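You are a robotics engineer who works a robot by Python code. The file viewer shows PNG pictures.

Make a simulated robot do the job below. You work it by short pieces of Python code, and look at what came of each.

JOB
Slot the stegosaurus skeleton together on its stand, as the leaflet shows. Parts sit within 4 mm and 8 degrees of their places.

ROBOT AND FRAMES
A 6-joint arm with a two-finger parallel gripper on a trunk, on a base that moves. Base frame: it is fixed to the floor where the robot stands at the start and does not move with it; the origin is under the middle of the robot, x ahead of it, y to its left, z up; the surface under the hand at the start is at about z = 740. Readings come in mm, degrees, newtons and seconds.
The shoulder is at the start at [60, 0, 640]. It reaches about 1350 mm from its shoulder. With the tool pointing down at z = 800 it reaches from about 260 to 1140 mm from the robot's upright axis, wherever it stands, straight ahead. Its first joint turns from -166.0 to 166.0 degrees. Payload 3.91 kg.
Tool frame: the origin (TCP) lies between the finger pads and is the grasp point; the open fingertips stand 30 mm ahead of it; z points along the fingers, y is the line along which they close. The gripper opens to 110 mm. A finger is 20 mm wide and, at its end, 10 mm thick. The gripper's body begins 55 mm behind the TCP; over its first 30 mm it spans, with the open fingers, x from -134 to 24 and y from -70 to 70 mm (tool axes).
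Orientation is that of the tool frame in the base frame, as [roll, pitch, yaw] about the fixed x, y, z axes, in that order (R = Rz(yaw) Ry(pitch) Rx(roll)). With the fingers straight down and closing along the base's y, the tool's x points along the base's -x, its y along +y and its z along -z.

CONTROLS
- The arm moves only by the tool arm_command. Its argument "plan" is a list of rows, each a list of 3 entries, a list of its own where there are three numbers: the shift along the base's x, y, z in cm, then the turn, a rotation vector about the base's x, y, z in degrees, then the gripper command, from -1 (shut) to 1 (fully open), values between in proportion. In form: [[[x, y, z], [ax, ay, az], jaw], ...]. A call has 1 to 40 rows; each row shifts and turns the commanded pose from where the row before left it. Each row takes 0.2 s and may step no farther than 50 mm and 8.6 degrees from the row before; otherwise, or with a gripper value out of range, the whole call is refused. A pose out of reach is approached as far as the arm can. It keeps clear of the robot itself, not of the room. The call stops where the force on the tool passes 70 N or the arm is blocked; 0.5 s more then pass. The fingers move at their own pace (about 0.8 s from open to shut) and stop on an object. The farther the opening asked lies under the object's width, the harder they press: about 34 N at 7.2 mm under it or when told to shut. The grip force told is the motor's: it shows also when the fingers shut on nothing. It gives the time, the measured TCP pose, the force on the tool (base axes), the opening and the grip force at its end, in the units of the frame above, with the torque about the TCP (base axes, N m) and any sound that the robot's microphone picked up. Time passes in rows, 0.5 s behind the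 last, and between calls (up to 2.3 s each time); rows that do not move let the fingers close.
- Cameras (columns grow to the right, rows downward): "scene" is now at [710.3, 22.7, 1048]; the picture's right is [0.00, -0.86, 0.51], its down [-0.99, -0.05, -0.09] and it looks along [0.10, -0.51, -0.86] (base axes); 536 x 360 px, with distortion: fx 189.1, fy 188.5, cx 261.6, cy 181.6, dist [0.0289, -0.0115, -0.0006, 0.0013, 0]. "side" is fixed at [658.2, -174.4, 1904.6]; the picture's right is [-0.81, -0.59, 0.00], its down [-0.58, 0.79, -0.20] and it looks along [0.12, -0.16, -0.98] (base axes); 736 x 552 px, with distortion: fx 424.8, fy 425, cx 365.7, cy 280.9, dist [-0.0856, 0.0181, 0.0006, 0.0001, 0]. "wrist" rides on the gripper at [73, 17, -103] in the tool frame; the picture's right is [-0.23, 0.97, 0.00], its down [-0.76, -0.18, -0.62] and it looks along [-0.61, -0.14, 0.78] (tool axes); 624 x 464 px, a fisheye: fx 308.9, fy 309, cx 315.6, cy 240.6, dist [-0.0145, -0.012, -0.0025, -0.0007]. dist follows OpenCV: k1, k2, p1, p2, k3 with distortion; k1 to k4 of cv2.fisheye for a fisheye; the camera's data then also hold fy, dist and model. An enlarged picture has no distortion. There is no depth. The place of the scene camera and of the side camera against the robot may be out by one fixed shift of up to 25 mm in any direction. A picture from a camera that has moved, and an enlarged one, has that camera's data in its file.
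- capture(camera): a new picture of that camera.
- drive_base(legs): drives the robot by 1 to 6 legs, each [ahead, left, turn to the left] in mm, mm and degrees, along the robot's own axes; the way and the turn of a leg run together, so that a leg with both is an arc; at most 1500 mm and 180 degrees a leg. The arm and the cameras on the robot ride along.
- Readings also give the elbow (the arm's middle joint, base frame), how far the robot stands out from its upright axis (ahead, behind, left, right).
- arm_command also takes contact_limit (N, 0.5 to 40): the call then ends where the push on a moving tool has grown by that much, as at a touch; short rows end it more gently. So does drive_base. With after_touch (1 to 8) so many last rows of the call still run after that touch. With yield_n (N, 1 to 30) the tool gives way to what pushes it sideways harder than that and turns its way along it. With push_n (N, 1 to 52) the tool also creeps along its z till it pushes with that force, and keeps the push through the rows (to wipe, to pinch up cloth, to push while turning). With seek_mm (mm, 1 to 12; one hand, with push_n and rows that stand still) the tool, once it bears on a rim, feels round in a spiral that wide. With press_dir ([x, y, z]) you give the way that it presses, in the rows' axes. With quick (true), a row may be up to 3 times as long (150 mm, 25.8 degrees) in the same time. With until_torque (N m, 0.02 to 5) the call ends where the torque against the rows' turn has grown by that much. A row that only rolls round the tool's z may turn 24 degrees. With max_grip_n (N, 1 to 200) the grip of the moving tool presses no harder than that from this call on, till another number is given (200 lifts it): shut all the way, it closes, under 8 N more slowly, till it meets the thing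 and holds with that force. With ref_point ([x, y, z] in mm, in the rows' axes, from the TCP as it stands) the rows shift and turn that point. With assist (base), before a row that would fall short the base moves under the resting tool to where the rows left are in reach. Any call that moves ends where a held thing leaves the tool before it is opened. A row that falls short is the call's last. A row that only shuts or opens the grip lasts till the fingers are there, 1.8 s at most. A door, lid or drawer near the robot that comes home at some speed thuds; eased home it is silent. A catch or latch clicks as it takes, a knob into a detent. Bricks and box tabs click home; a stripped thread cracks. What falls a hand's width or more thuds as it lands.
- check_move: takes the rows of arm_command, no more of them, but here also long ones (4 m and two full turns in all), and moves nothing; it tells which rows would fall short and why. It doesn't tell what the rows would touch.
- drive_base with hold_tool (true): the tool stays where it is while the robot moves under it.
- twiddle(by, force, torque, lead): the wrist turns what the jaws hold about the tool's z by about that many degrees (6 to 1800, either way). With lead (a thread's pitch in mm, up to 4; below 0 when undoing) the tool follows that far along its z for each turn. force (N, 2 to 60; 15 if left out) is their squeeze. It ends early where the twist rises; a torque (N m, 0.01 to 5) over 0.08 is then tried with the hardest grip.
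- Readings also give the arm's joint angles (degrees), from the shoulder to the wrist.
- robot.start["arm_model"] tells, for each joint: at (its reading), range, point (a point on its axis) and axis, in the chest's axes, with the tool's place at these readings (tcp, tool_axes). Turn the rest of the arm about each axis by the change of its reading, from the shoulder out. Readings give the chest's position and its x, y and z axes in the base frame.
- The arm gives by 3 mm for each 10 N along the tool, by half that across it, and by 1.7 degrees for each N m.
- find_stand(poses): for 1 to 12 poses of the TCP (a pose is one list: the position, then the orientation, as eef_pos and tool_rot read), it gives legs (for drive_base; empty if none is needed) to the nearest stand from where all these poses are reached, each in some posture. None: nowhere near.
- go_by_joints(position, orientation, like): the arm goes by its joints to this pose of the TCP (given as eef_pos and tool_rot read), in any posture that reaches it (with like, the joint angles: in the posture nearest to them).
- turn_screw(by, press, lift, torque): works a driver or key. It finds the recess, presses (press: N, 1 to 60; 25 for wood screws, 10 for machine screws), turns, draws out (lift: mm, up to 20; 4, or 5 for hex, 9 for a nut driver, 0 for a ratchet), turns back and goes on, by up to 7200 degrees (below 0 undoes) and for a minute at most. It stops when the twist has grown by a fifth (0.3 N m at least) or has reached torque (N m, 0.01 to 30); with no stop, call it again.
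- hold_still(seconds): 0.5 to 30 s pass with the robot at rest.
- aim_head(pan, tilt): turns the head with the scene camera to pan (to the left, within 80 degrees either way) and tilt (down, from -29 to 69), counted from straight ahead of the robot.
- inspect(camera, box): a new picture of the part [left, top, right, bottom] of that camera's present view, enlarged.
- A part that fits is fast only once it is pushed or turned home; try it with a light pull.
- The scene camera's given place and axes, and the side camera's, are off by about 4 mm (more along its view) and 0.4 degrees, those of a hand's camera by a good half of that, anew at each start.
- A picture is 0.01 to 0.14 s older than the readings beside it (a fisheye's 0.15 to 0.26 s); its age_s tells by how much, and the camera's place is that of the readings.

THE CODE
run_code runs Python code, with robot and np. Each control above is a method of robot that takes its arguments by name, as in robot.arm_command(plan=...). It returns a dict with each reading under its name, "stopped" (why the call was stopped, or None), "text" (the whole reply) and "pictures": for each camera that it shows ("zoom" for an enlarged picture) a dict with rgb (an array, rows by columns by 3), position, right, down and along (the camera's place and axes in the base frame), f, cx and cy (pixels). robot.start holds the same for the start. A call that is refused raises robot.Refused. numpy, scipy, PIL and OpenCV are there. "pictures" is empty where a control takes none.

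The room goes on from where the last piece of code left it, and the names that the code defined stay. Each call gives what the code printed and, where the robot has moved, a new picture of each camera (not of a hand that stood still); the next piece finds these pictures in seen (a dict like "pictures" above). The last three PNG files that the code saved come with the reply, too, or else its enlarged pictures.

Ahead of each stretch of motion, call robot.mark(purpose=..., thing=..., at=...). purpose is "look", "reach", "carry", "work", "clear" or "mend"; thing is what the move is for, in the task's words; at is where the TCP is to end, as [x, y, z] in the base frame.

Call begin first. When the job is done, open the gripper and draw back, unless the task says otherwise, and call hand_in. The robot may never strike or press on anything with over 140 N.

Request:
begin()

```text
The code runs in /workdir/runs/start0.
clock: 0.0
eef_pos: [588.5, 80.9, 1014.9]
tool_rot: [-180.0, 0.1, 180.0]
wrist_force: [-0.1, -1.1, 0.0]
moment: [0.0, 0.01, -0.03]
width: 110.0
grip_force: 0.1
joint angles: [-8.6, -6.2, 0.0, 102.3, 0.0, 83.8, 8.6]
elbow: [40.2, -4.5, 1235.4]
robot x, y, heading: [1.8, 2.2, 0.2]
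stands out: [724.0, 305.0, 305.0, 305.0]
chest position: [61.5, 1.8, 639.1]
chest axes: [[1.0, 0.0, -0.0025], [0.0, 1.0, -0.0002], [0.0025, 0.0002, 1.0]]
head pan, tilt: [-30.5, -6.1]
at 0 s; pictures: scene, wrist, side
```

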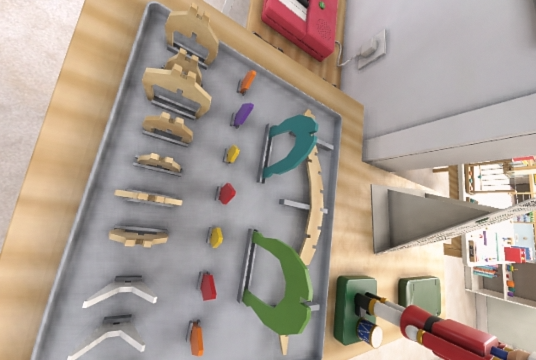

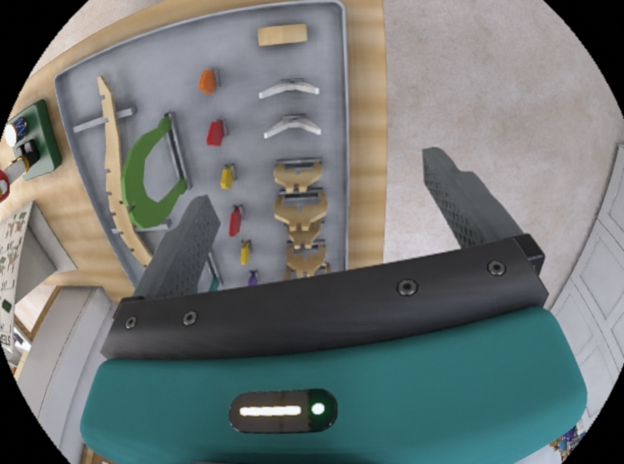

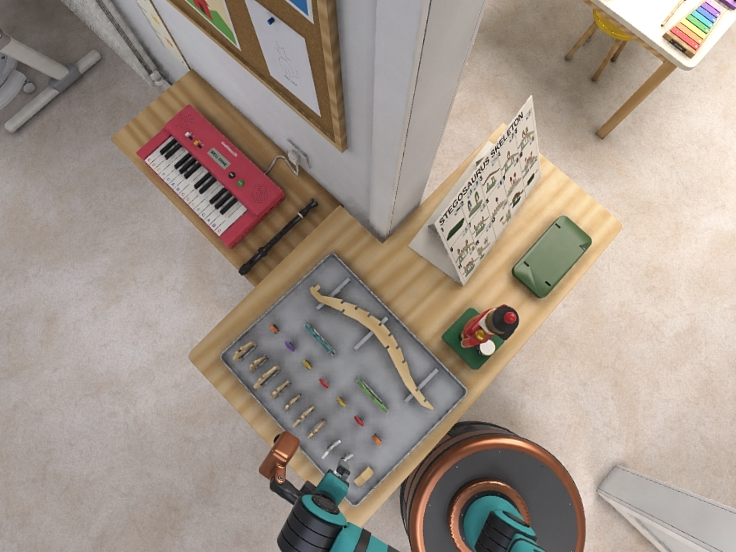

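```python
print(robot.start.keys())
print(robot.start['text'])
print(robot.start['arm_model'])
for k,p in robot.start['pictures'].items():
    print(k,{a:b for a,b in p.items() if a!='rgb'})
r=robot.inspect(camera='side',box=[420,85,560,295])
print({a:b for a,b in r['pictures']['zoom'].items() if a!='rgb'}, r['pictures']['zoom']['rgb'].shape)
r=robot.inspect(camera='side',box=[210,240,480,510])
r=robot.inspect(camera='side',box=[490,200,610,310])
```

```text
dict_keys(['stopped', 'text', 'clock', 'eef_pos', 'tool_rot', 'wrist_force', 'moment', 'width', 'grip_force', 'joint angles', 'elbow', 'robot x, y, heading', 'stands out', 'chest position', 'chest axes', 'head pan, tilt', 'pictures', 'arm_model'])
clock: 0.0
eef_pos: [588.5, 80.9, 1014.9]
tool_rot: [-180.0, 0.1, 180.0]
wrist_force: [-0.1, -1.1, 0.0]
moment: [0.0, 0.01, -0.03]
width: 110.0
grip_force: 0.1
joint angles: [-8.6, -6.2, 0.0, 102.3, 0.0, 83.8, 8.6]
elbow: [40.2, -4.5, 1235.4]
robot x, y, heading: [1.8, 2.2, 0.2]
stands out: [724.0, 305.0, 305.0, 305.0]
chest position: [61.5, 1.8, 639.1]
chest axes: [[1.0, 0.0, -0.0025], [0.0, 1.0, -0.0002], [0.0025, 0.0002, 1.0]]
head pan, tilt: [-30.5, -6.1]
{'at': [-8.64, -6.17, 0.0, 102.26, 0.01, 83.8, 8.65], 'range': [[-164.0, 164.0], [-84.0, 118.0], [0.0, 0.0], [2.0, 147.0], [-164.0, 164.0], [-115.0, 115.0], [-172.0, 172.0]], 'point': [[-1.2, -0.1, -149.3], [-1.6, -0.1, 0.7], [-20.9, -3.1, 177.4], [-20.7, -3.0, 595.0], [156.3, 23.9, 622.8], [522.2, 79.5, 584.3], [522.5, 79.5, 514.3]], 'axis': [[0.0025, 0.0002, -1.0], [-0.1502, 0.9887, -0.0001], [0.0, 0.0, 0.0], [-0.1502, 0.9887, -0.0001], [0.9834, 0.1493, -0.1035], [-0.1501, 0.9887, 0.0001], [0.0046, 0.0008, -1.0]], 'slides': [False, False, False, False, False, False, False], 'tcp': [523.1, 79.7, 379.3], 'tool_axes':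 [[-1.0, 0.0002, -0.0046], [0.0002, 1.0, 0.0008], [0.0046, 0.0008, -1.0]]}
scene {'position': array([ 710.3,   22.7, 1048. ]), 'right': array([ 0.    , -0.8614,  0.5079]), 'down': array([-0.9945, -0.0534, -0.0905]), 'along': array([ 0.105 , -0.5051, -0.8567]), 'f': 189.1, 'cx': 261.6, 'cy': 181.6, 'fy': 188.5, 'dist': array([ 0.0289, -0.0115, -0.0006,  0.0013,  0.    ]), 'model': 'radial', 'age_s': 0.03}
wrist {'position': array([ 515. ,   99. , 1119.1]), 'right': array([2.267e-01, 9.740e-01, 4.000e-04]), 'down': array([ 0.7623, -0.1778,  0.6222]), 'along': array([ 0.6061, -0.1408, -0.7829]), 'f': 308.9, 'cx': 315.6, 'cy': 240.6, 'fy': 309.0, 'dist': array([-0.0145, -0.012 , -0.0025, -0.0007]), 'model': 'fisheye', 'age_s': 0.202}
side {'position': array([ 658.2, -174.4, 1904.6]), 'right': array([-0.8093, -0.5874,  0.    ]), 'down': array([-0.5756,  0.793 , -0.1995]), 'along': array([ 0.1172, -0.1614, -0.9799]), 'f': 424.8, 'cx': 365.7, 'cy': 280.9, 'fy': 425.0, 'dist': array([-0.0856,  0.0181,  0.0006,  0.0001,  0.    ]), 'model': 'radial', 'age_s': 0.086}
{'position': array([ 658.2, -174.4, 1904.6]), 'right': array([-0.8093, -0.5874,  0.    ]), 'down': array([-0.5756,  0.793 , -0.1995]), 'along': array([ 0.1172, -0.1614, -0.9799]), 'f': 1075.0, 'cx': 44.3, 'cy': 514.1, 'age_s': 0.086} (550, 736, 3)
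at 0 s; pictures: 002_zoom.png, 003_zoom.png, 004_zoom.png
```

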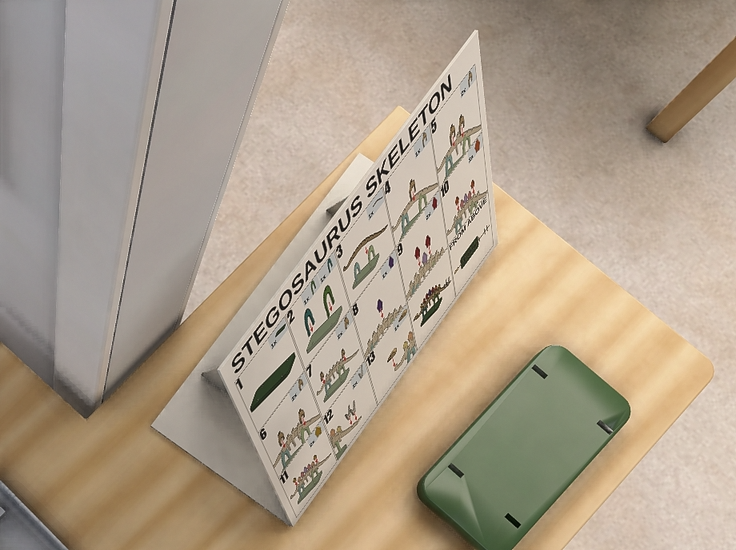

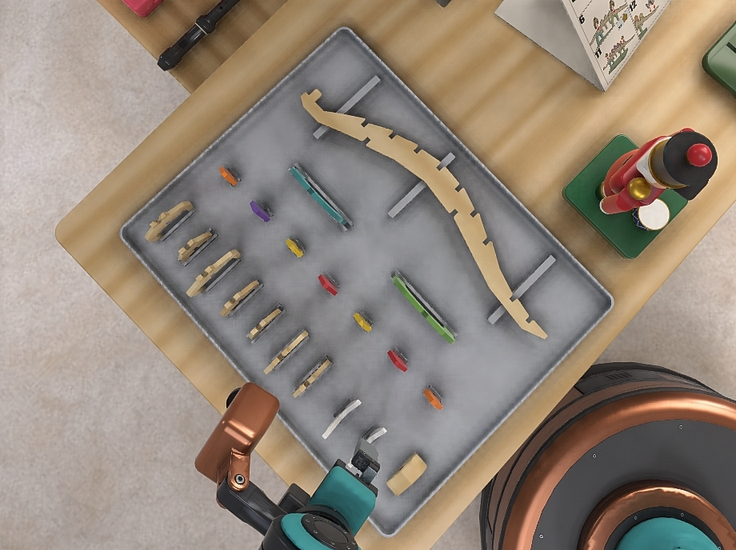

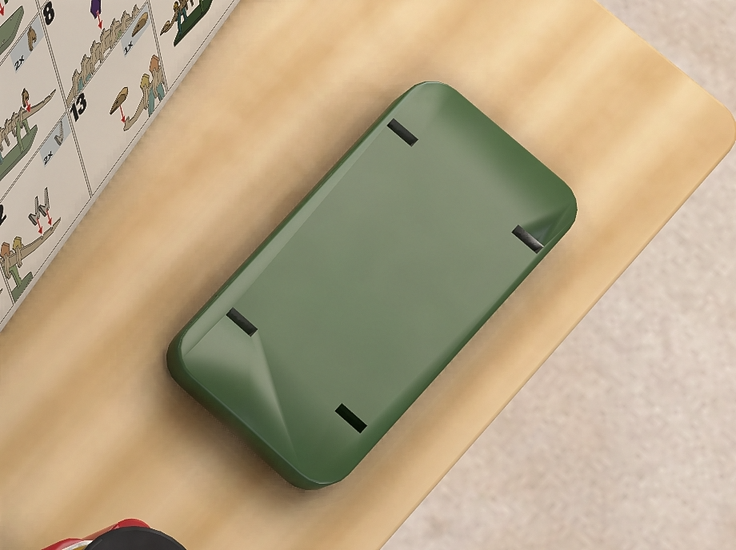

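```python
import cv2, numpy as np
from PIL import Image
def ray(p,uv):
    uv=np.asarray(uv,float).reshape(-1,2)
    f=p['f']; fy=p.get('fy',f)
    K=np.array([[f,0,p['cx']],[0,fy,p['cy']],[0,0,1]])
    if 'dist' in p and p.get('model')=='fisheye':
        n=cv2.fisheye.undistortPoints(uv.reshape(-1,1,2),K,np.array(p['dist'],float)).reshape(-1,2)
    elif 'dist' in p:
        n=cv2.undistortPointsIter(uv.reshape(-1,1,2),K,np.array(p['dist'],float),None,None,(3,100,1e-9)).reshape(-1,2)
    else:
        n=(uv-[p['cx'],p['cy']])/[f,fy]
    d=n[:,:1]*p['right']+n[:,1:]*p['down']+p['along']
    return d/np.linalg.norm(d,axis=1,keepdims=True)
def proj(p,X):
    X=np.asarray(X,float).reshape(-1,3)-p['position']
    c=np.stack([X@p['right'],X@p['down'],X@p['along']],1)
    f=p['f']; fy=p.get('fy',f)
    x=c[:,0]/c[:,2]; y=c[:,1]/c[:,2]
    if 'dist' in p and p.get('model')=='fisheye':
        rr=np.hypot(c[:,0],c[:,1]); th=np.arctan2(rr,c[:,2]); k=p['dist']
        td=th*(1+k[0]*th**2+k[1]*th**4+k[2]*th**6+k[3]*th**8)
        x=td*c[:,0]/np.maximum(rr,1e-9); y=td*c[:,1]/np.maximum(rr,1e-9)
    elif 'dist' in p:
        k1,k2,p1,p2,k3=p['dist']; r2=x*x+y*y; s=1+k1*r2+k2*r2**2+k3*r2**3
        x,y=x*s+2*p1*x*y+p2*(r2+2*x*x), y*s+p1*(r2+2*y*y)+2*p2*x*y
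    return np.stack([f*x+p['cx'],fy*y+p['cy']],1)
def onz(p,uv,z):
    d=ray(p,uv); t=(z-p['position'][2])/d[:,2]
    return p['position']+d*t[:,None]
def onplane(p,uv,o,n):
    d=ray(p,uv); n=np.asarray(n,float); t=((np.asarray(o)-p['position'])@n)/(d@n)
    return p['position']+d*t[:,None]
def tri(obs):
    A=np.zeros((3,3));b=np.zeros(3)
    for p,uv in obs:
        d=ray(p,uv)[0]; M=np.eye(3)-np.outer(d,d); A+=M; b+=M@p['position']
    X=np.linalg.solve(A,b)
    res=[np.linalg.norm(np.cross(X-p['position'],ray(p,uv)[0])) for p,uv in obs]
    return X,np.round(res,2)
def zoom(cam,box):
    return robot.inspect(camera=cam,box=[int(b) for b in box])['pictures']['zoom']
def save(name,a): Image.fromarray(np.asarray(a).astype(np.uint8)).save(name)
S0=robot.start['pictures']
zl=zoom('side',[420,85,560,295])
print(onz(zl,[[293,526],[497,244],[152,428],[712,370],[402,106]],740))
tiles=[zoom('side',b) for b in ([425,200,545,290],[425,150,545,240],[440,90,560,180])]
print([ (t['f'],t['rgb'].shape) for t in tiles])
# homography from leaflet corners
c=np.array([[219,371],[477,30],[497,244],[293,526]],float)
D=ray(zl,c)
W,H=1500,1000
outs=[]
for t in tiles:
    uv=proj(t,t['position']+D*1000)
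    Hm=cv2.getPerspectiveTransform(uv.astype(np.float32),np.float32([[0,0],[W,0],[W,H],[0,H]]))
    o=cv2.warpPerspective(t['rgb'],Hm,(W,H),flags=cv2.INTER_CUBIC)
    m=cv2.warpPerspective(np.ones(t['rgb'].shape[:2],np.float32),Hm,(W,H))
    outs.append((o,m>0.999))
acc=sum(o.astype(float)*m[...,None] for o,m in outs)/np.maximum(sum(m.astype(float) for o,m in outs),1)[...,None]
save('leaf.png',acc)
```

```text
[[  567.60083513  -516.52690327   740.        ]
 [  559.26445266  -935.96956702   740.        ]
 [  757.53854084  -517.23960812   740.        ]
 [  281.49379687  -947.2616991    740.        ]
 [  743.75673123 -1021.80027389   740.        ]]
[(2536.2, (550, 736, 3)), (2514.9, (550, 736, 3)), (2430.8, (550, 736, 3))]
at 0 s; pictures: leaf.png
```

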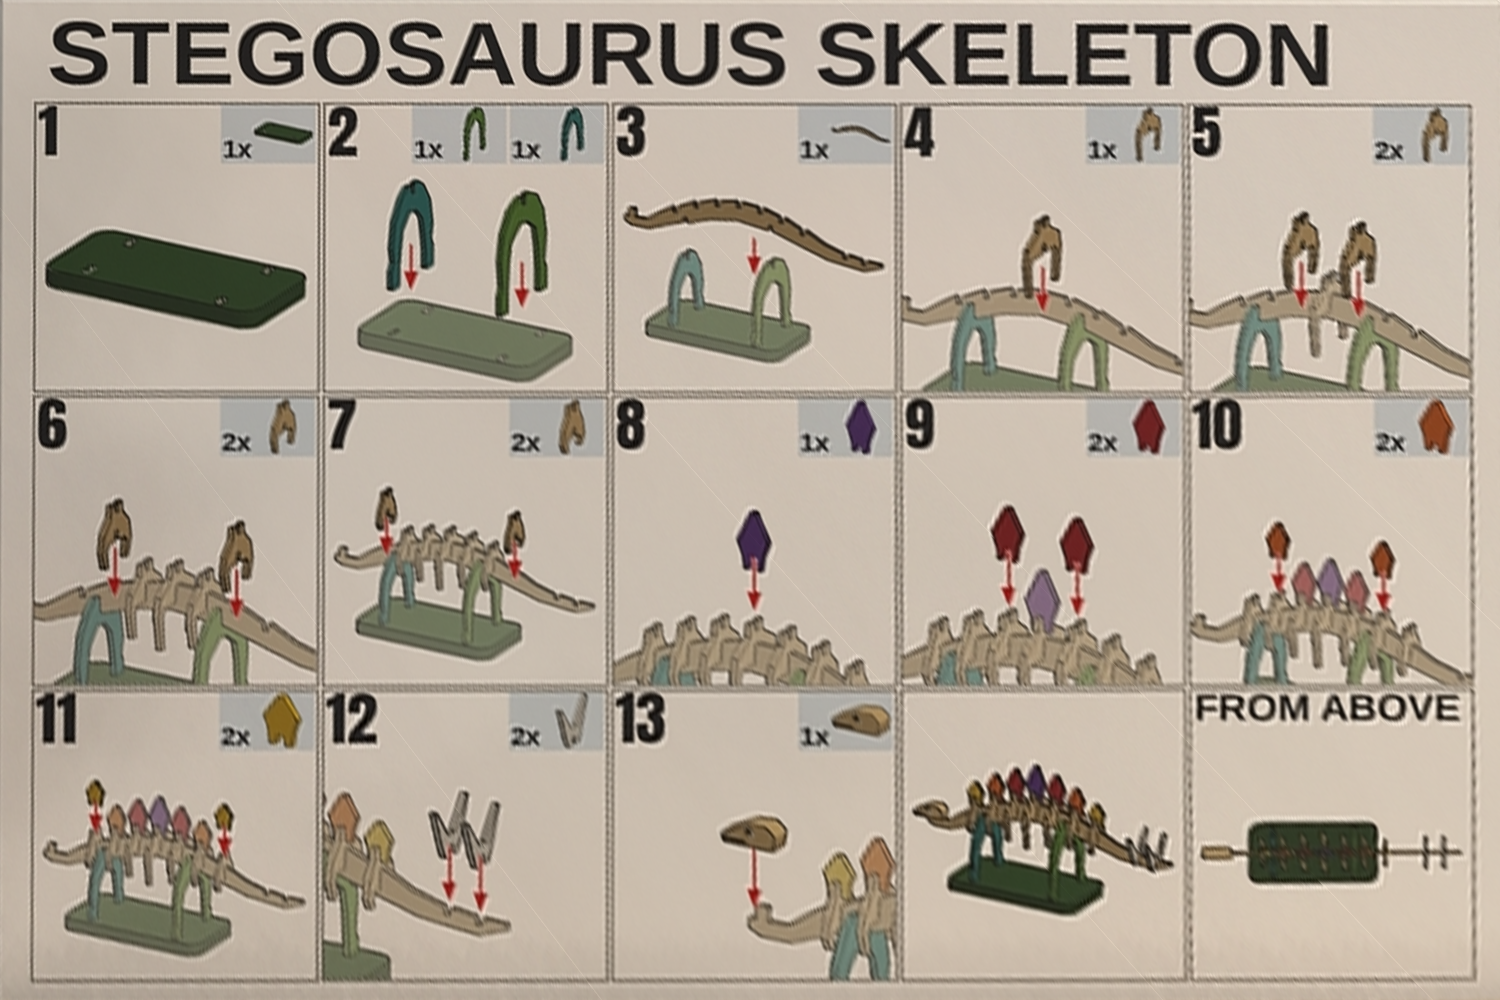

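```python
save('l1.png',cv2.resize(acc[100:690,30:900],None,fx=1.6,fy=1.6,interpolation=cv2.INTER_CUBIC))
za=zoom('scene',[110,0,260,130]); zb=zoom('scene',[80,110,260,260]); zc=zoom('scene',[220,90,370,240]); zd=zoom('scene',[200,210,380,360])
save('a.png',np.vstack([np.hstack([za['rgb'],zb['rgb']]),np.hstack([zc['rgb'],zd['rgb']])]))
print(za['rgb'].shape)
ze=zoom('wrist',[230,10,360,150]); zf=zoom('wrist',[230,140,360,280]); zg=zoom('wrist',[60,60,220,260]); zh=zoom('wrist',[160,50,290,290])
save('b.png',np.vstack([np.hstack([ze['rgb'],zf['rgb']]),np.hstack([zg['rgb'],zh['rgb']])]))
```

```text
(357, 536, 3)
at 0 s; pictures: l1.png, a.png, b.png
```

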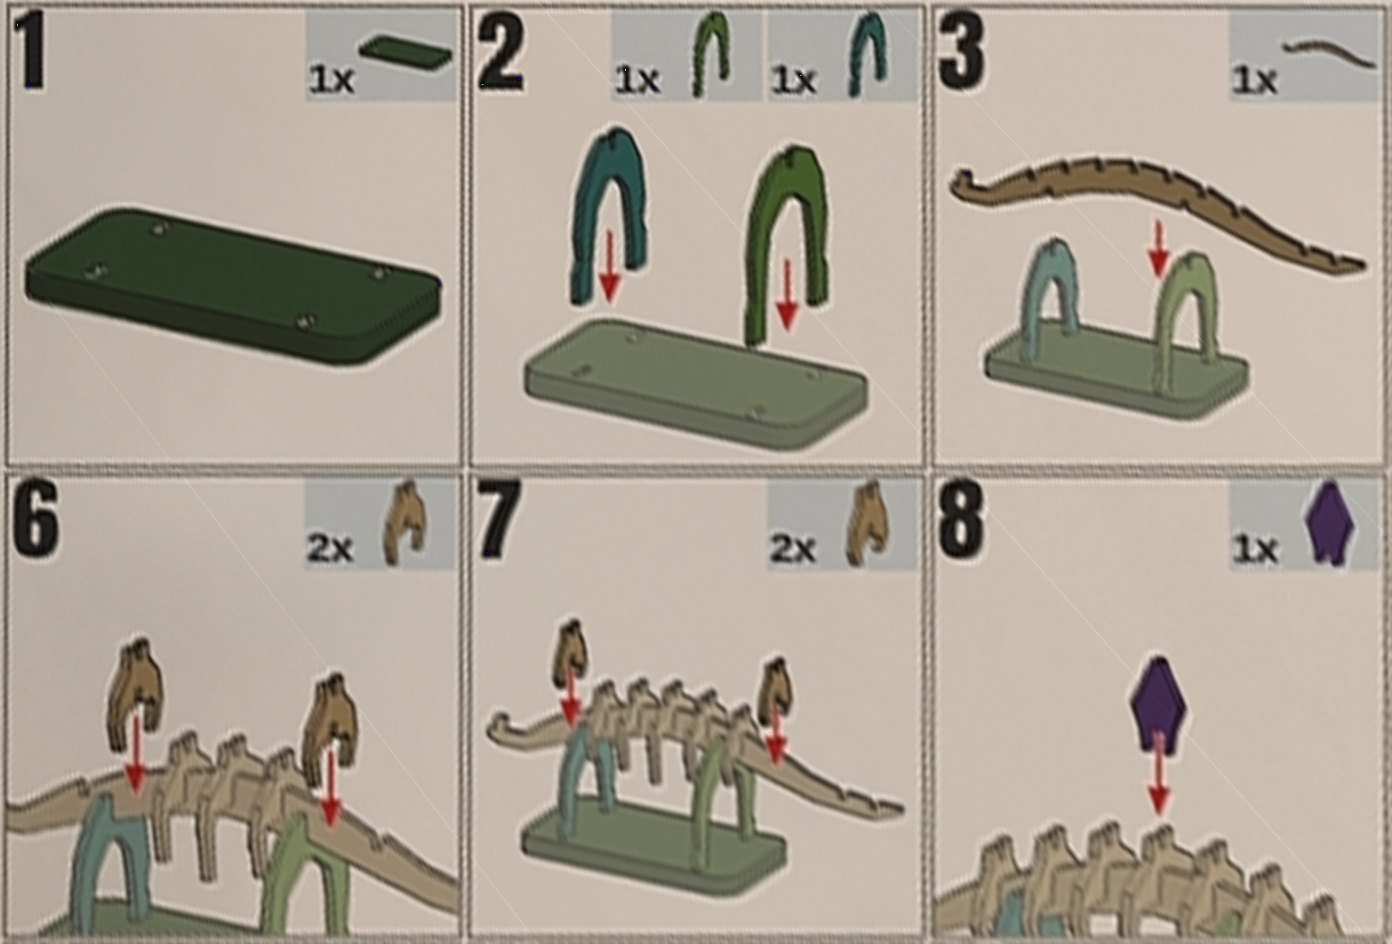

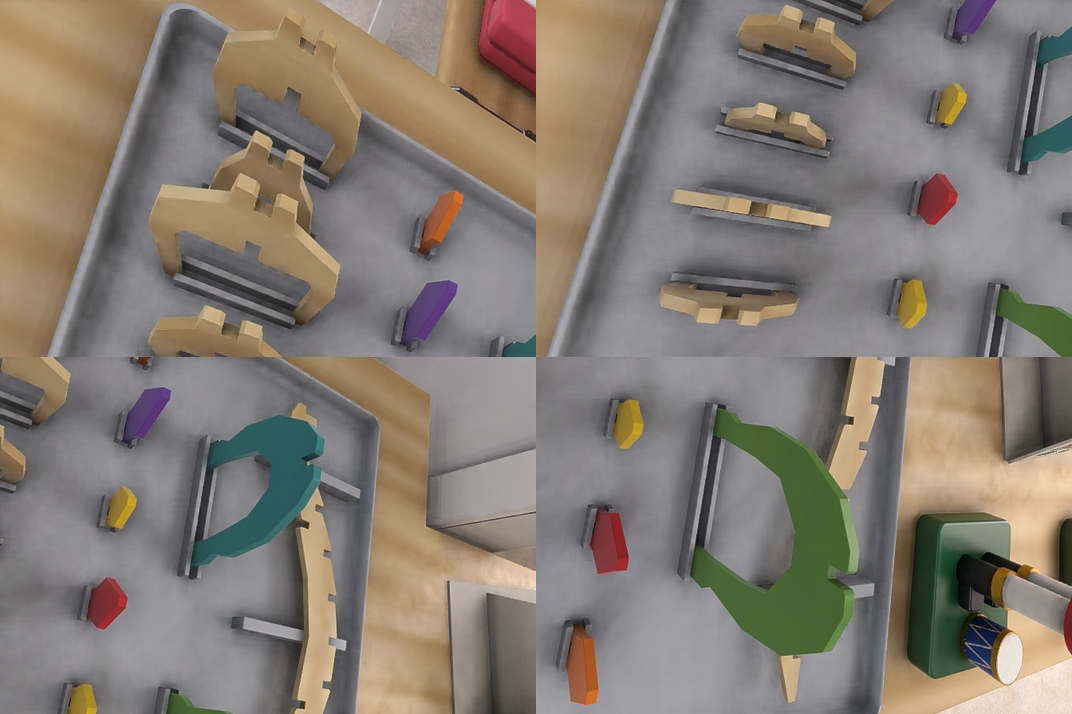

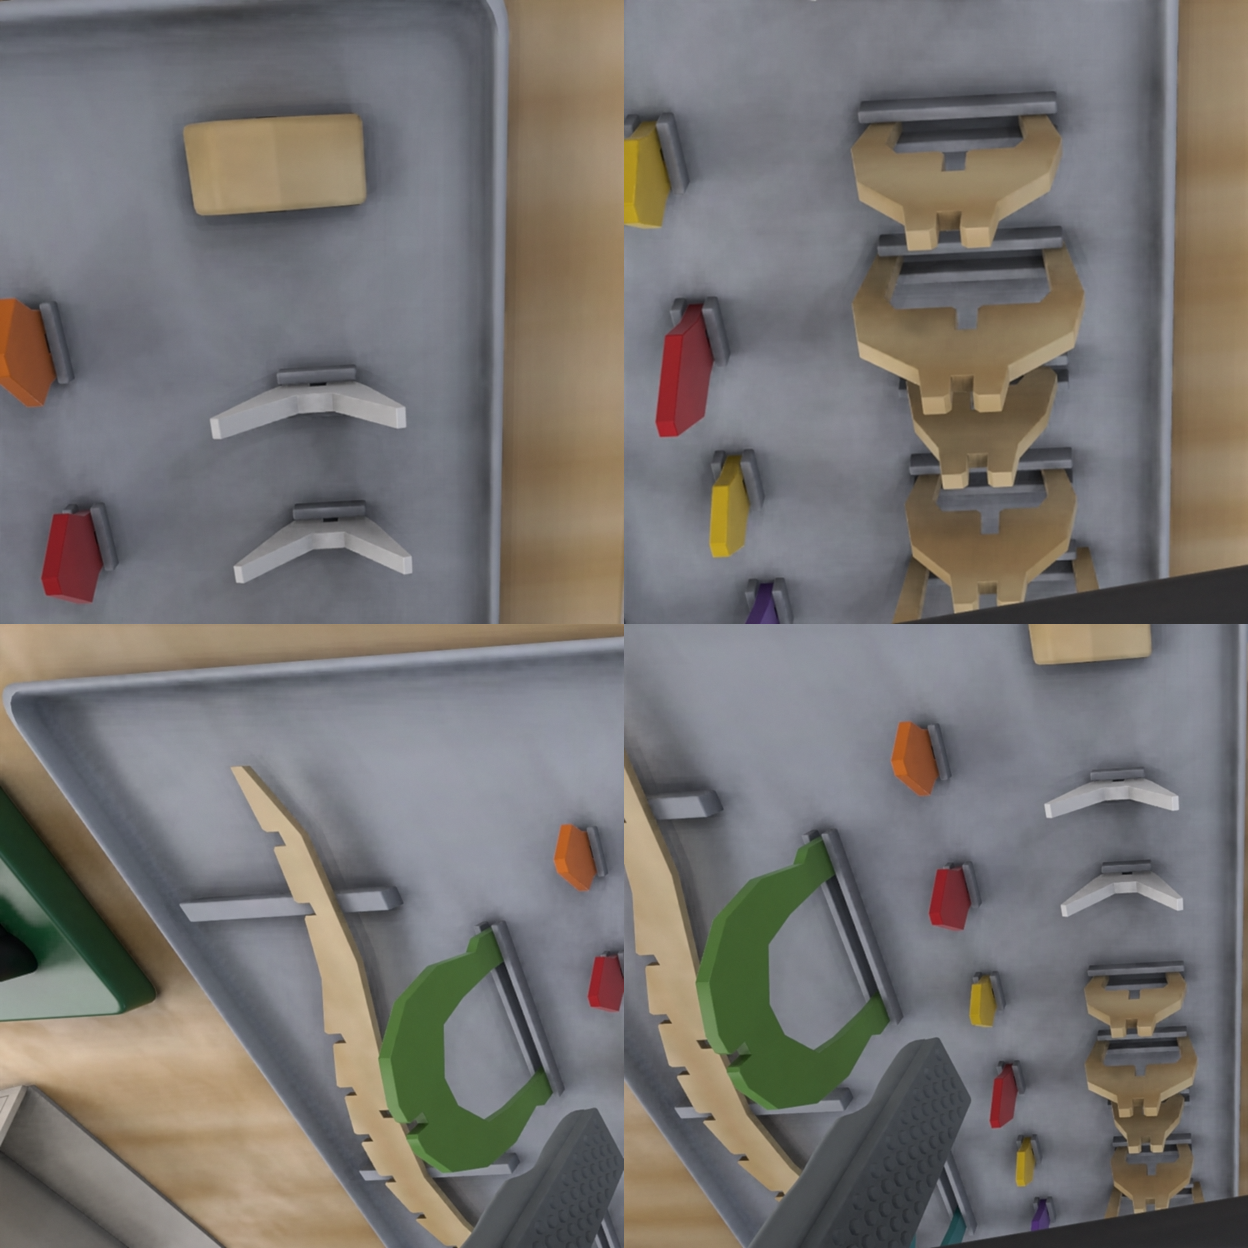

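```python
import time
def warp_plane(p,o,a,b,arange,brange,s):
    A=np.arange(arange[0],arange[1],1/s) if arange[1]>arange[0] else np.arange(arange[0],arange[1],-1/s)
    B=np.arange(brange[0],brange[1],1/s) if brange[1]>brange[0] else np.arange(brange[0],brange[1],-1/s)
    AA,BB=np.meshgrid(A,B)
    X=np.asarray(o,float)+AA[...,None]*np.asarray(a,float)+BB[...,None]*np.asarray(b,float)
    uv=proj(p,X.reshape(-1,3)).reshape(AA.shape+(2,)).astype(np.float32)
    im=cv2.remap(p['rgb'],uv[...,0],uv[...,1],cv2.INTER_CUBIC)
    h,w=p['rgb'].shape[:2]
    m=(uv[...,0]>=1)&(uv[...,0]<=w-2)&(uv[...,1]>=1)&(uv[...,1]<=h-2)&((X-p['position'])@p['along']>0)
    return im,m
def mosaic(ps,o,a,b,ar,br,s,grid=None):
    acc=None
    for p in ps:
        im,m=warp_plane(p,o,a,b,ar,br,s)
        if acc is None: acc=np.zeros_like(im)
        acc[m]=im[m]
    acc=np.ascontiguousarray(acc)
    if grid:
        for v in np.arange(np.ceil(min(ar)/grid)*grid,max(ar),grid):
            x=int(round(abs(v-ar[0])*s)); ov=acc.copy(); cv2.line(ov,(x,0),(x,acc.shape[0]),(0,255,255),1); acc=cv2.addWeighted(ov,.35,acc,.65,0); cv2.putText(acc,'%g'%v,(x+2,12),0,.42,(255,0,0),1,cv2.LINE_AA)
        for v in np.arange(np.ceil(min(br)/grid)*grid,max(br),grid):
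            y=int(round(abs(v-br[0])*s)); ov=acc.copy(); cv2.line(ov,(0,y),(acc.shape[1],y),(0,255,255),1); acc=cv2.addWeighted(ov,.35,acc,.65,0); cv2.putText(acc,'%g'%v,(2,y-2),0,.42,(255,0,0),1,cv2.LINE_AA)
    return acc
side_tiles=[zoom('side',[x,y,x+120,y+90]) for y in (245,315,385,445) for x in (205,290,365)]
side_stand=zoom('side',[492,212,612,302])
top=mosaic([S0['side']]+side_tiles+[side_stand],[0,0,740],[0,1,0],[1,0,0],(200,-1200),(1050,150),1.0,100)
save('top.png',top)
top2=mosaic(side_tiles,[0,0,750],[0,1,0],[1,0,0],(80,-440),(950,340),2.2,50)
save('top2.png',top2)
```

```text
at 0 s; pictures: top.png, top2.png
```

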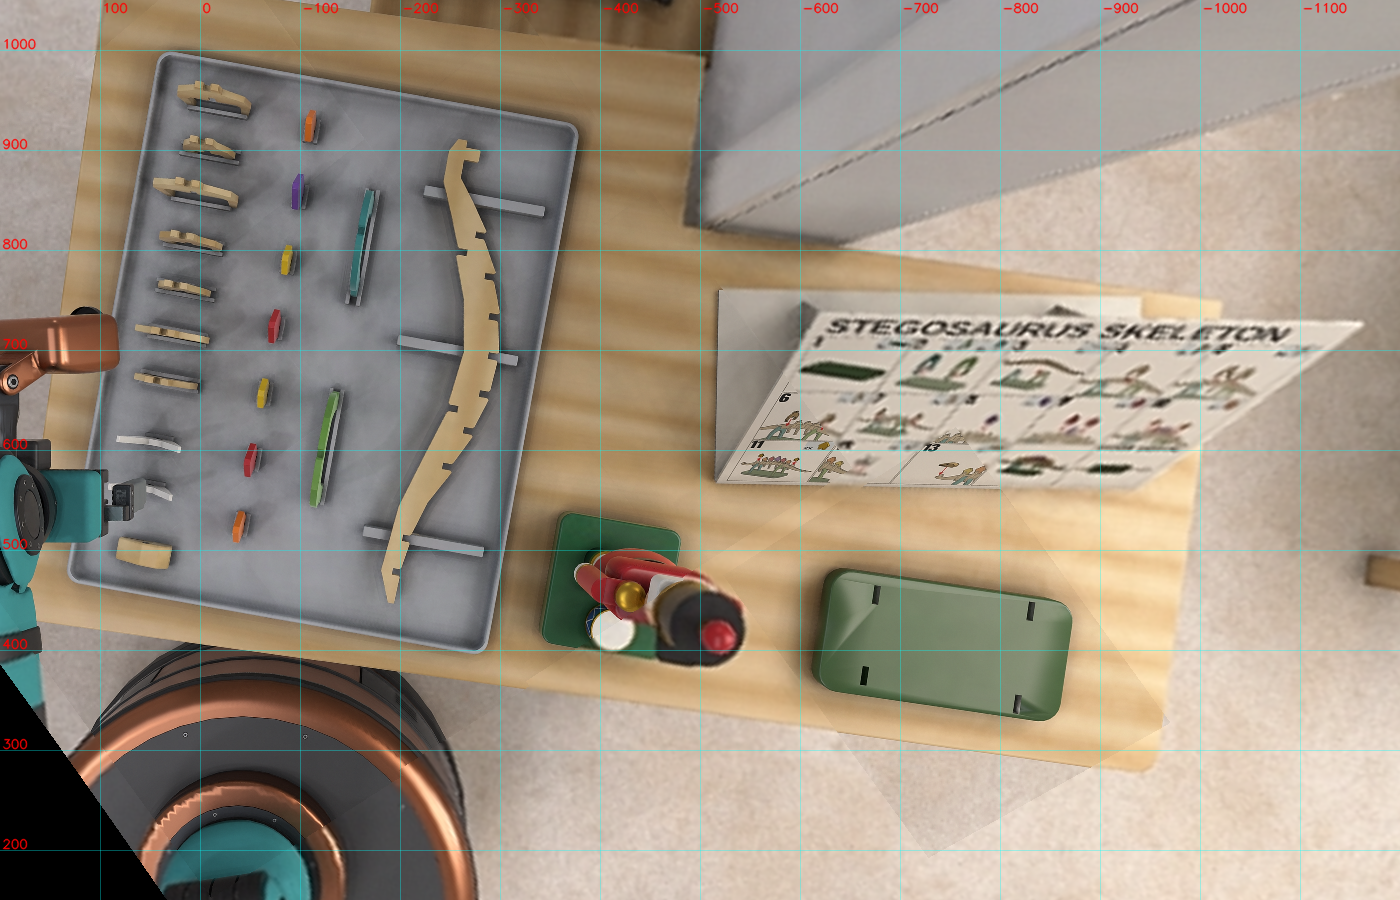

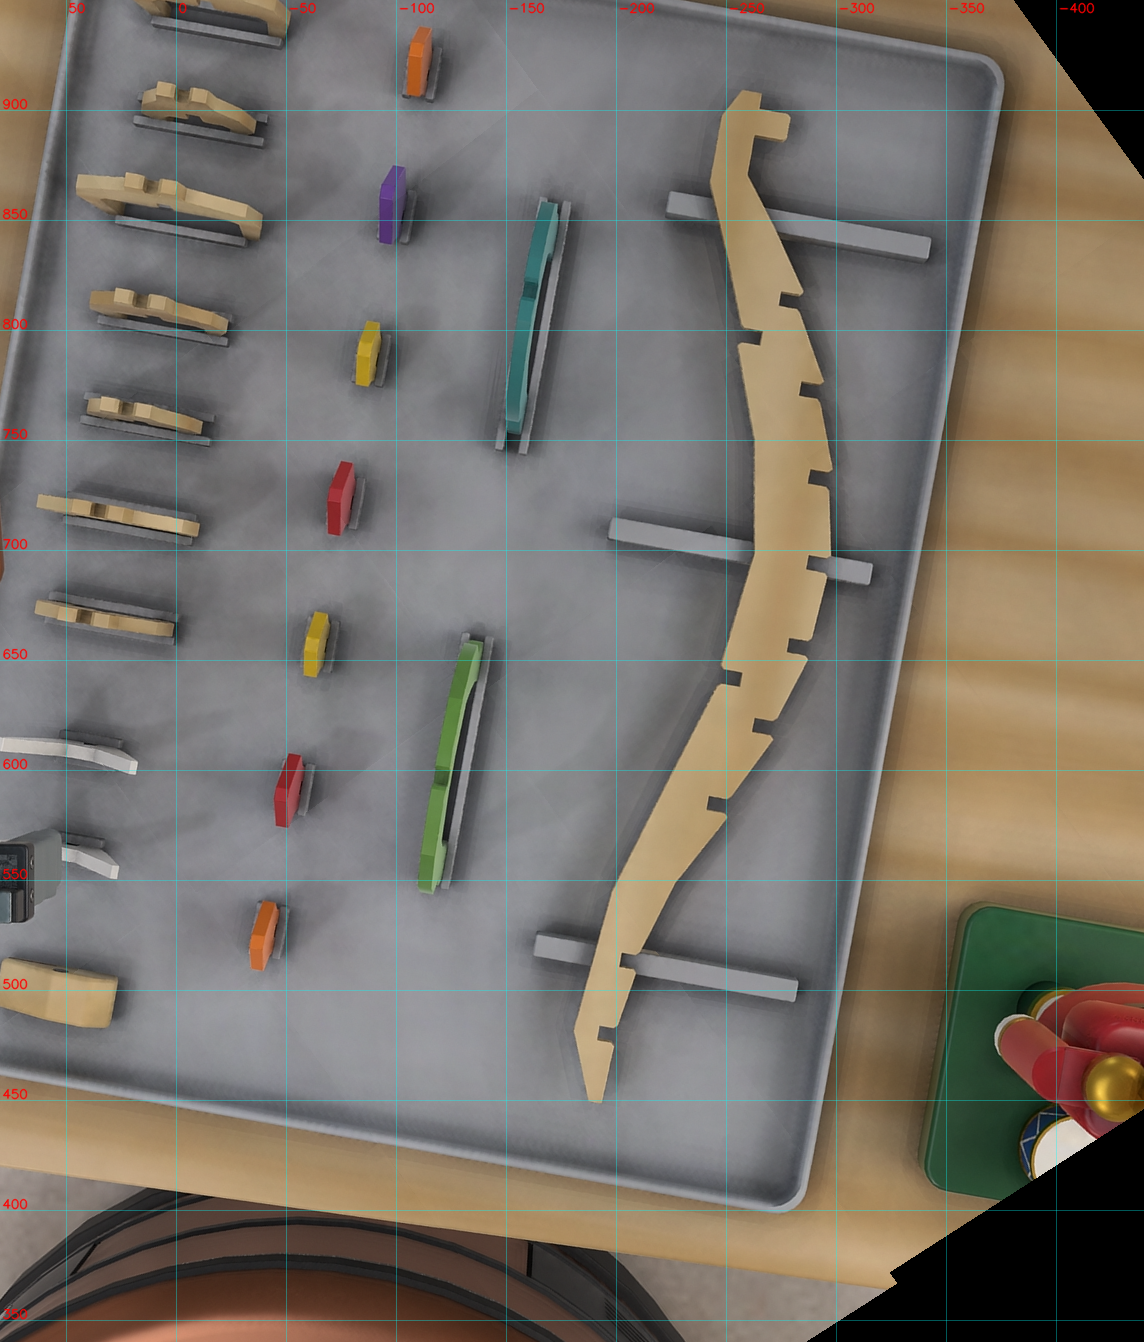

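```python
from scipy.spatial.transform import Rotation as Rot
from scipy.optimize import least_squares
np.set_printoptions(precision=2,suppress=True,linewidth=160)
def Rof(rpy): return Rot.from_euler('xyz',rpy,degrees=True).as_matrix()
def rv(v): return Rot.from_rotvec(np.radians(v)).as_matrix()
def axes(p): return np.stack([p['right'],p['down'],p['along']],1)
def meta(p): return {a:b for a,b in p.items() if a!='rgb'}
r=robot.capture(camera='wrist'); print(r.keys()); print(r['text'])
print(meta(r['pictures']['wrist'])); print(meta(ze)); print(meta(za))
def tiles_of(cam,box,z=6):
    W,H={'scene':(536,360),'wrist':(624,464),'side':(736,552)}[cam]
    if cam=='wrist': w=h=104
    else: w,h=int(W/z),int(H/z)
    l,t,r_,b=box; l=max(l,0);t=max(t,0);r_=min(r_,W);b=min(b,H)
    nx=max(1,int(np.ceil((r_-l-w)/(w*0.8)))+1); ny=max(1,int(np.ceil((b-t-h)/(h*0.8)))+1)
    out=[]
    for y in (np.linspace(t,b-h,ny) if ny>1 else [(t+b-h)/2]):
        for x in (np.linspace(l,r_-w,nx) if nx>1 else [(l+r_-w)/2]):
            x=min(max(x,0),W-w); y=min(max(y,0),H-h)
            out.append(zoom(cam,[x,y,x+w,y+h]))
    return out
t0=time.time()
T0={'scene':tiles_of('scene',[50,0,536,360]),'wrist':tiles_of('wrist',[0,0,380,320]),'side':tiles_of('side',[190,180,630,520])}
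print({k:len(v) for k,v in T0.items()},time.time()-t0)
print([round(t['f']) for t in T0['wrist']],[round(t['f']) for t in T0['scene']])
save('x.png',np.zeros((8,8,3)))
```

```text
dict_keys(['stopped', 'text', 'taken', 'pictures'])
taken
{'position': array([ 515. ,   99. , 1119.1]), 'right': array([0.23, 0.97, 0.  ]), 'down': array([ 0.76, -0.18,  0.62]), 'along': array([ 0.61, -0.14, -0.78]), 'f': 308.9, 'cx': 315.6, 'cy': 240.6, 'fy': 309.0, 'dist': array([-0.01, -0.01, -0.  , -0.  ]), 'model': 'fisheye', 'age_s': 0.202}
{'position': array([ 515. ,   99. , 1119.1]), 'right': array([0.23, 0.97, 0.  ]), 'down': array([ 0.76, -0.18,  0.62]), 'along': array([ 0.61, -0.14, -0.78]), 'f': 919.5, 'cx': 395.0, 'cy': 902.4, 'age_s': 0.202}
{'position': array([ 710.3,   22.7, 1048. ]), 'right': array([ 0.  , -0.86,  0.51]), 'down': array([-0.99, -0.05, -0.09]), 'along': array([ 0.1 , -0.51, -0.86]), 'f': 528.0, 'cx': 479.3, 'cy': 499.8, 'age_s': 0.03}
{'scene': 56, 'wrist': 20, 'side': 25} 90.55763173103333
[402, 384, 822, 1027, 1118, 331, 814, 1231, 1441, 1520, 552, 1016, 1421, 1701, 1768, 585, 1055, 1455, 1722, 1791] [1113, 1143, 1152, 1150, 1143, 1125, 1029, 1135, 1137, 1146, 1141, 1135, 1140, 1098, 1135, 1129, 1133, 1132, 1129, 1137, 1127, 1133, 1129, 1127, 1125, 1129, 1137, 1138, 1133, 1125, 1124, 1124, 1127, 1135, 1137, 1135, 1129, 1130, 1129, 1127, 1137, 1124, 1132, 1135, 1140, 1138, 1133, 1138, 1093, 1105, 1138, 1148, 1145, 1138, 1121, 1022]
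at 0 s; pictures: x.png
```

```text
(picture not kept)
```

```python
def unit(v): v=np.asarray(v,float); return v/np.linalg.norm(v)
class View:  # one camera at one stop
    def __init__(s,name,cam,base,tiles,st):
        s.name=name; s.cam=cam; s.base=base; s.tiles=list(tiles); s.st=st
        U,_,Vt=np.linalg.svd(axes(base)); s.R0=U@Vt; s.P0=np.array(base['position'],float)
    def pose(s):
        c=CAL[s.cam]; R=s.R0@rv(c[3:6]); P=s.P0+s.R0@c[:3]+c[6:9]
        d=DP.get(s.name)
        if d is not None and s.cam!='side':
            t=np.array(s.st['eef_pos'],float); Q=rv(d[3:]); R=Q@R; P=t+d[:3]+Q@(P-t)
        return R,P
CAL={'wrist':np.zeros(9),'scene':np.zeros(9),'side':np.zeros(9)}; DP={}
def local(p): 
    q={k:v for k,v in p.items()}; q['position']=np.zeros(3); q['right'],q['down'],q['along']=np.eye(3); return q
class VP:  # virtual pinhole picture of a View
    def __init__(s,view,X,half,px=0.15,up=(0,0,1)):
        R,P=view.pose(); s.view=view
        d=np.asarray(X,float)-P; D=np.linalg.norm(d); z=d/D
        x=np.cross(z,up)
        if np.linalg.norm(x)<0.05: x=np.cross(z,(1,0,0))
        x=unit(x); y=np.cross(z,x)
        s.Q=R.T@np.stack([x,y,z],1)  # virtual axes in camera axes
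        hw,hh=(half,half) if np.isscalar(half) else half
        s.W=int(2*hw/px); s.H=int(2*hh/px); s.f=D/px; s.cx=s.W/2; s.cy=s.H/2
        u,v=np.meshgrid(np.arange(s.W),np.arange(s.H))
        rays=np.stack([(u-s.cx)/s.f,(v-s.cy)/s.f,np.ones(u.shape)],-1).reshape(-1,3)@s.Q.T
        im=np.zeros((s.H,s.W,3),np.float32); wsum=np.zeros((s.H,s.W),np.float32)
        coarse=rays.reshape(s.H,s.W,3)[::16,::16].reshape(-1,3)
        for t in [view.base]+view.tiles:
            h,w=t['rgb'].shape[:2]; lt=local(t)
            uc=proj(lt,coarse)
            if not ((uc[:,0]>-30)&(uc[:,0]<w+30)&(uc[:,1]>-30)&(uc[:,1]<h+30)&(coarse[:,2]>0)).any(): continue
            uv=proj(lt,rays).reshape(s.H,s.W,2).astype(np.float32)
            e=np.minimum(np.minimum(uv[...,0],w-1-uv[...,0]),np.minimum(uv[...,1],h-1-uv[...,1]))
            wt=(np.clip((e-2)/30,0,1)*(t['f']/1000.)**6*(rays[:,2].reshape(s.H,s.W)>0)).astype(np.float32)
            if t is view.base: wt*=1e-3
            im+=cv2.remap(t['rgb'],uv[...,0],uv[...,1],cv2.INTER_CUBIC).astype(np.float32)*wt[...,None]; wsum+=wt
        s.rgb=np.clip(im/np.maximum(wsum,1e-20)[...,None],0,255).astype(np.uint8); s.ok=wsum>0
    def pic(s):
        R,P=s.view.pose(); A=R@s.Q
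        return dict(position=P,right=A[:,0],down=A[:,1],along=A[:,2],f=s.f,cx=s.cx,cy=s.cy,rgb=s.rgb)
    def proj(s,X): return proj(s.pic(),X)
    def show(s,ticks=True,gain=1.0):
        a=np.clip(s.rgb.astype(float)*gain,0,255).astype(np.uint8).copy()
        if ticks:
            for x in range(0,s.W,100):
                for y in range(0,s.H,100):
                    cv2.line(a,(x-3,y),(x+3,y),(0,255,255),1); cv2.line(a,(x,y-3),(x,y+3),(0,255,255),1)
                cv2.putText(a,str(x),(x+2,11),0,.38,(255,255,0),1,cv2.LINE_AA)
            for y in range(100,s.H,100): cv2.putText(a,str(y),(2,y-3),0,.38,(255,255,0),1,cv2.LINE_AA)
        return a
def row(ims):
    H=max(i.shape[0] for i in ims); return np.hstack([np.pad(i,((0,H-i.shape[0]),(0,0),(0,0))) for i in ims])
def col(ims):
    W=max(i.shape[1] for i in ims); return np.vstack([np.pad(i,((0,0),(0,W-i.shape[1]),(0,0))) for i in ims])
V={}
V['s0']={c:View('s0',c,S0[c],T0[c],robot.start) for c in T0}
g=[VP(V['s0'][c],[610,-120,800],(150,120),0.25,up=(0,-1,0)) for c in ('wrist','scene','side')]
for i,v in enumerate(g): save('g%d.png'%i,v.show())
```

```text
at 0 s; pictures: g0.png, g1.png, g2.png
```

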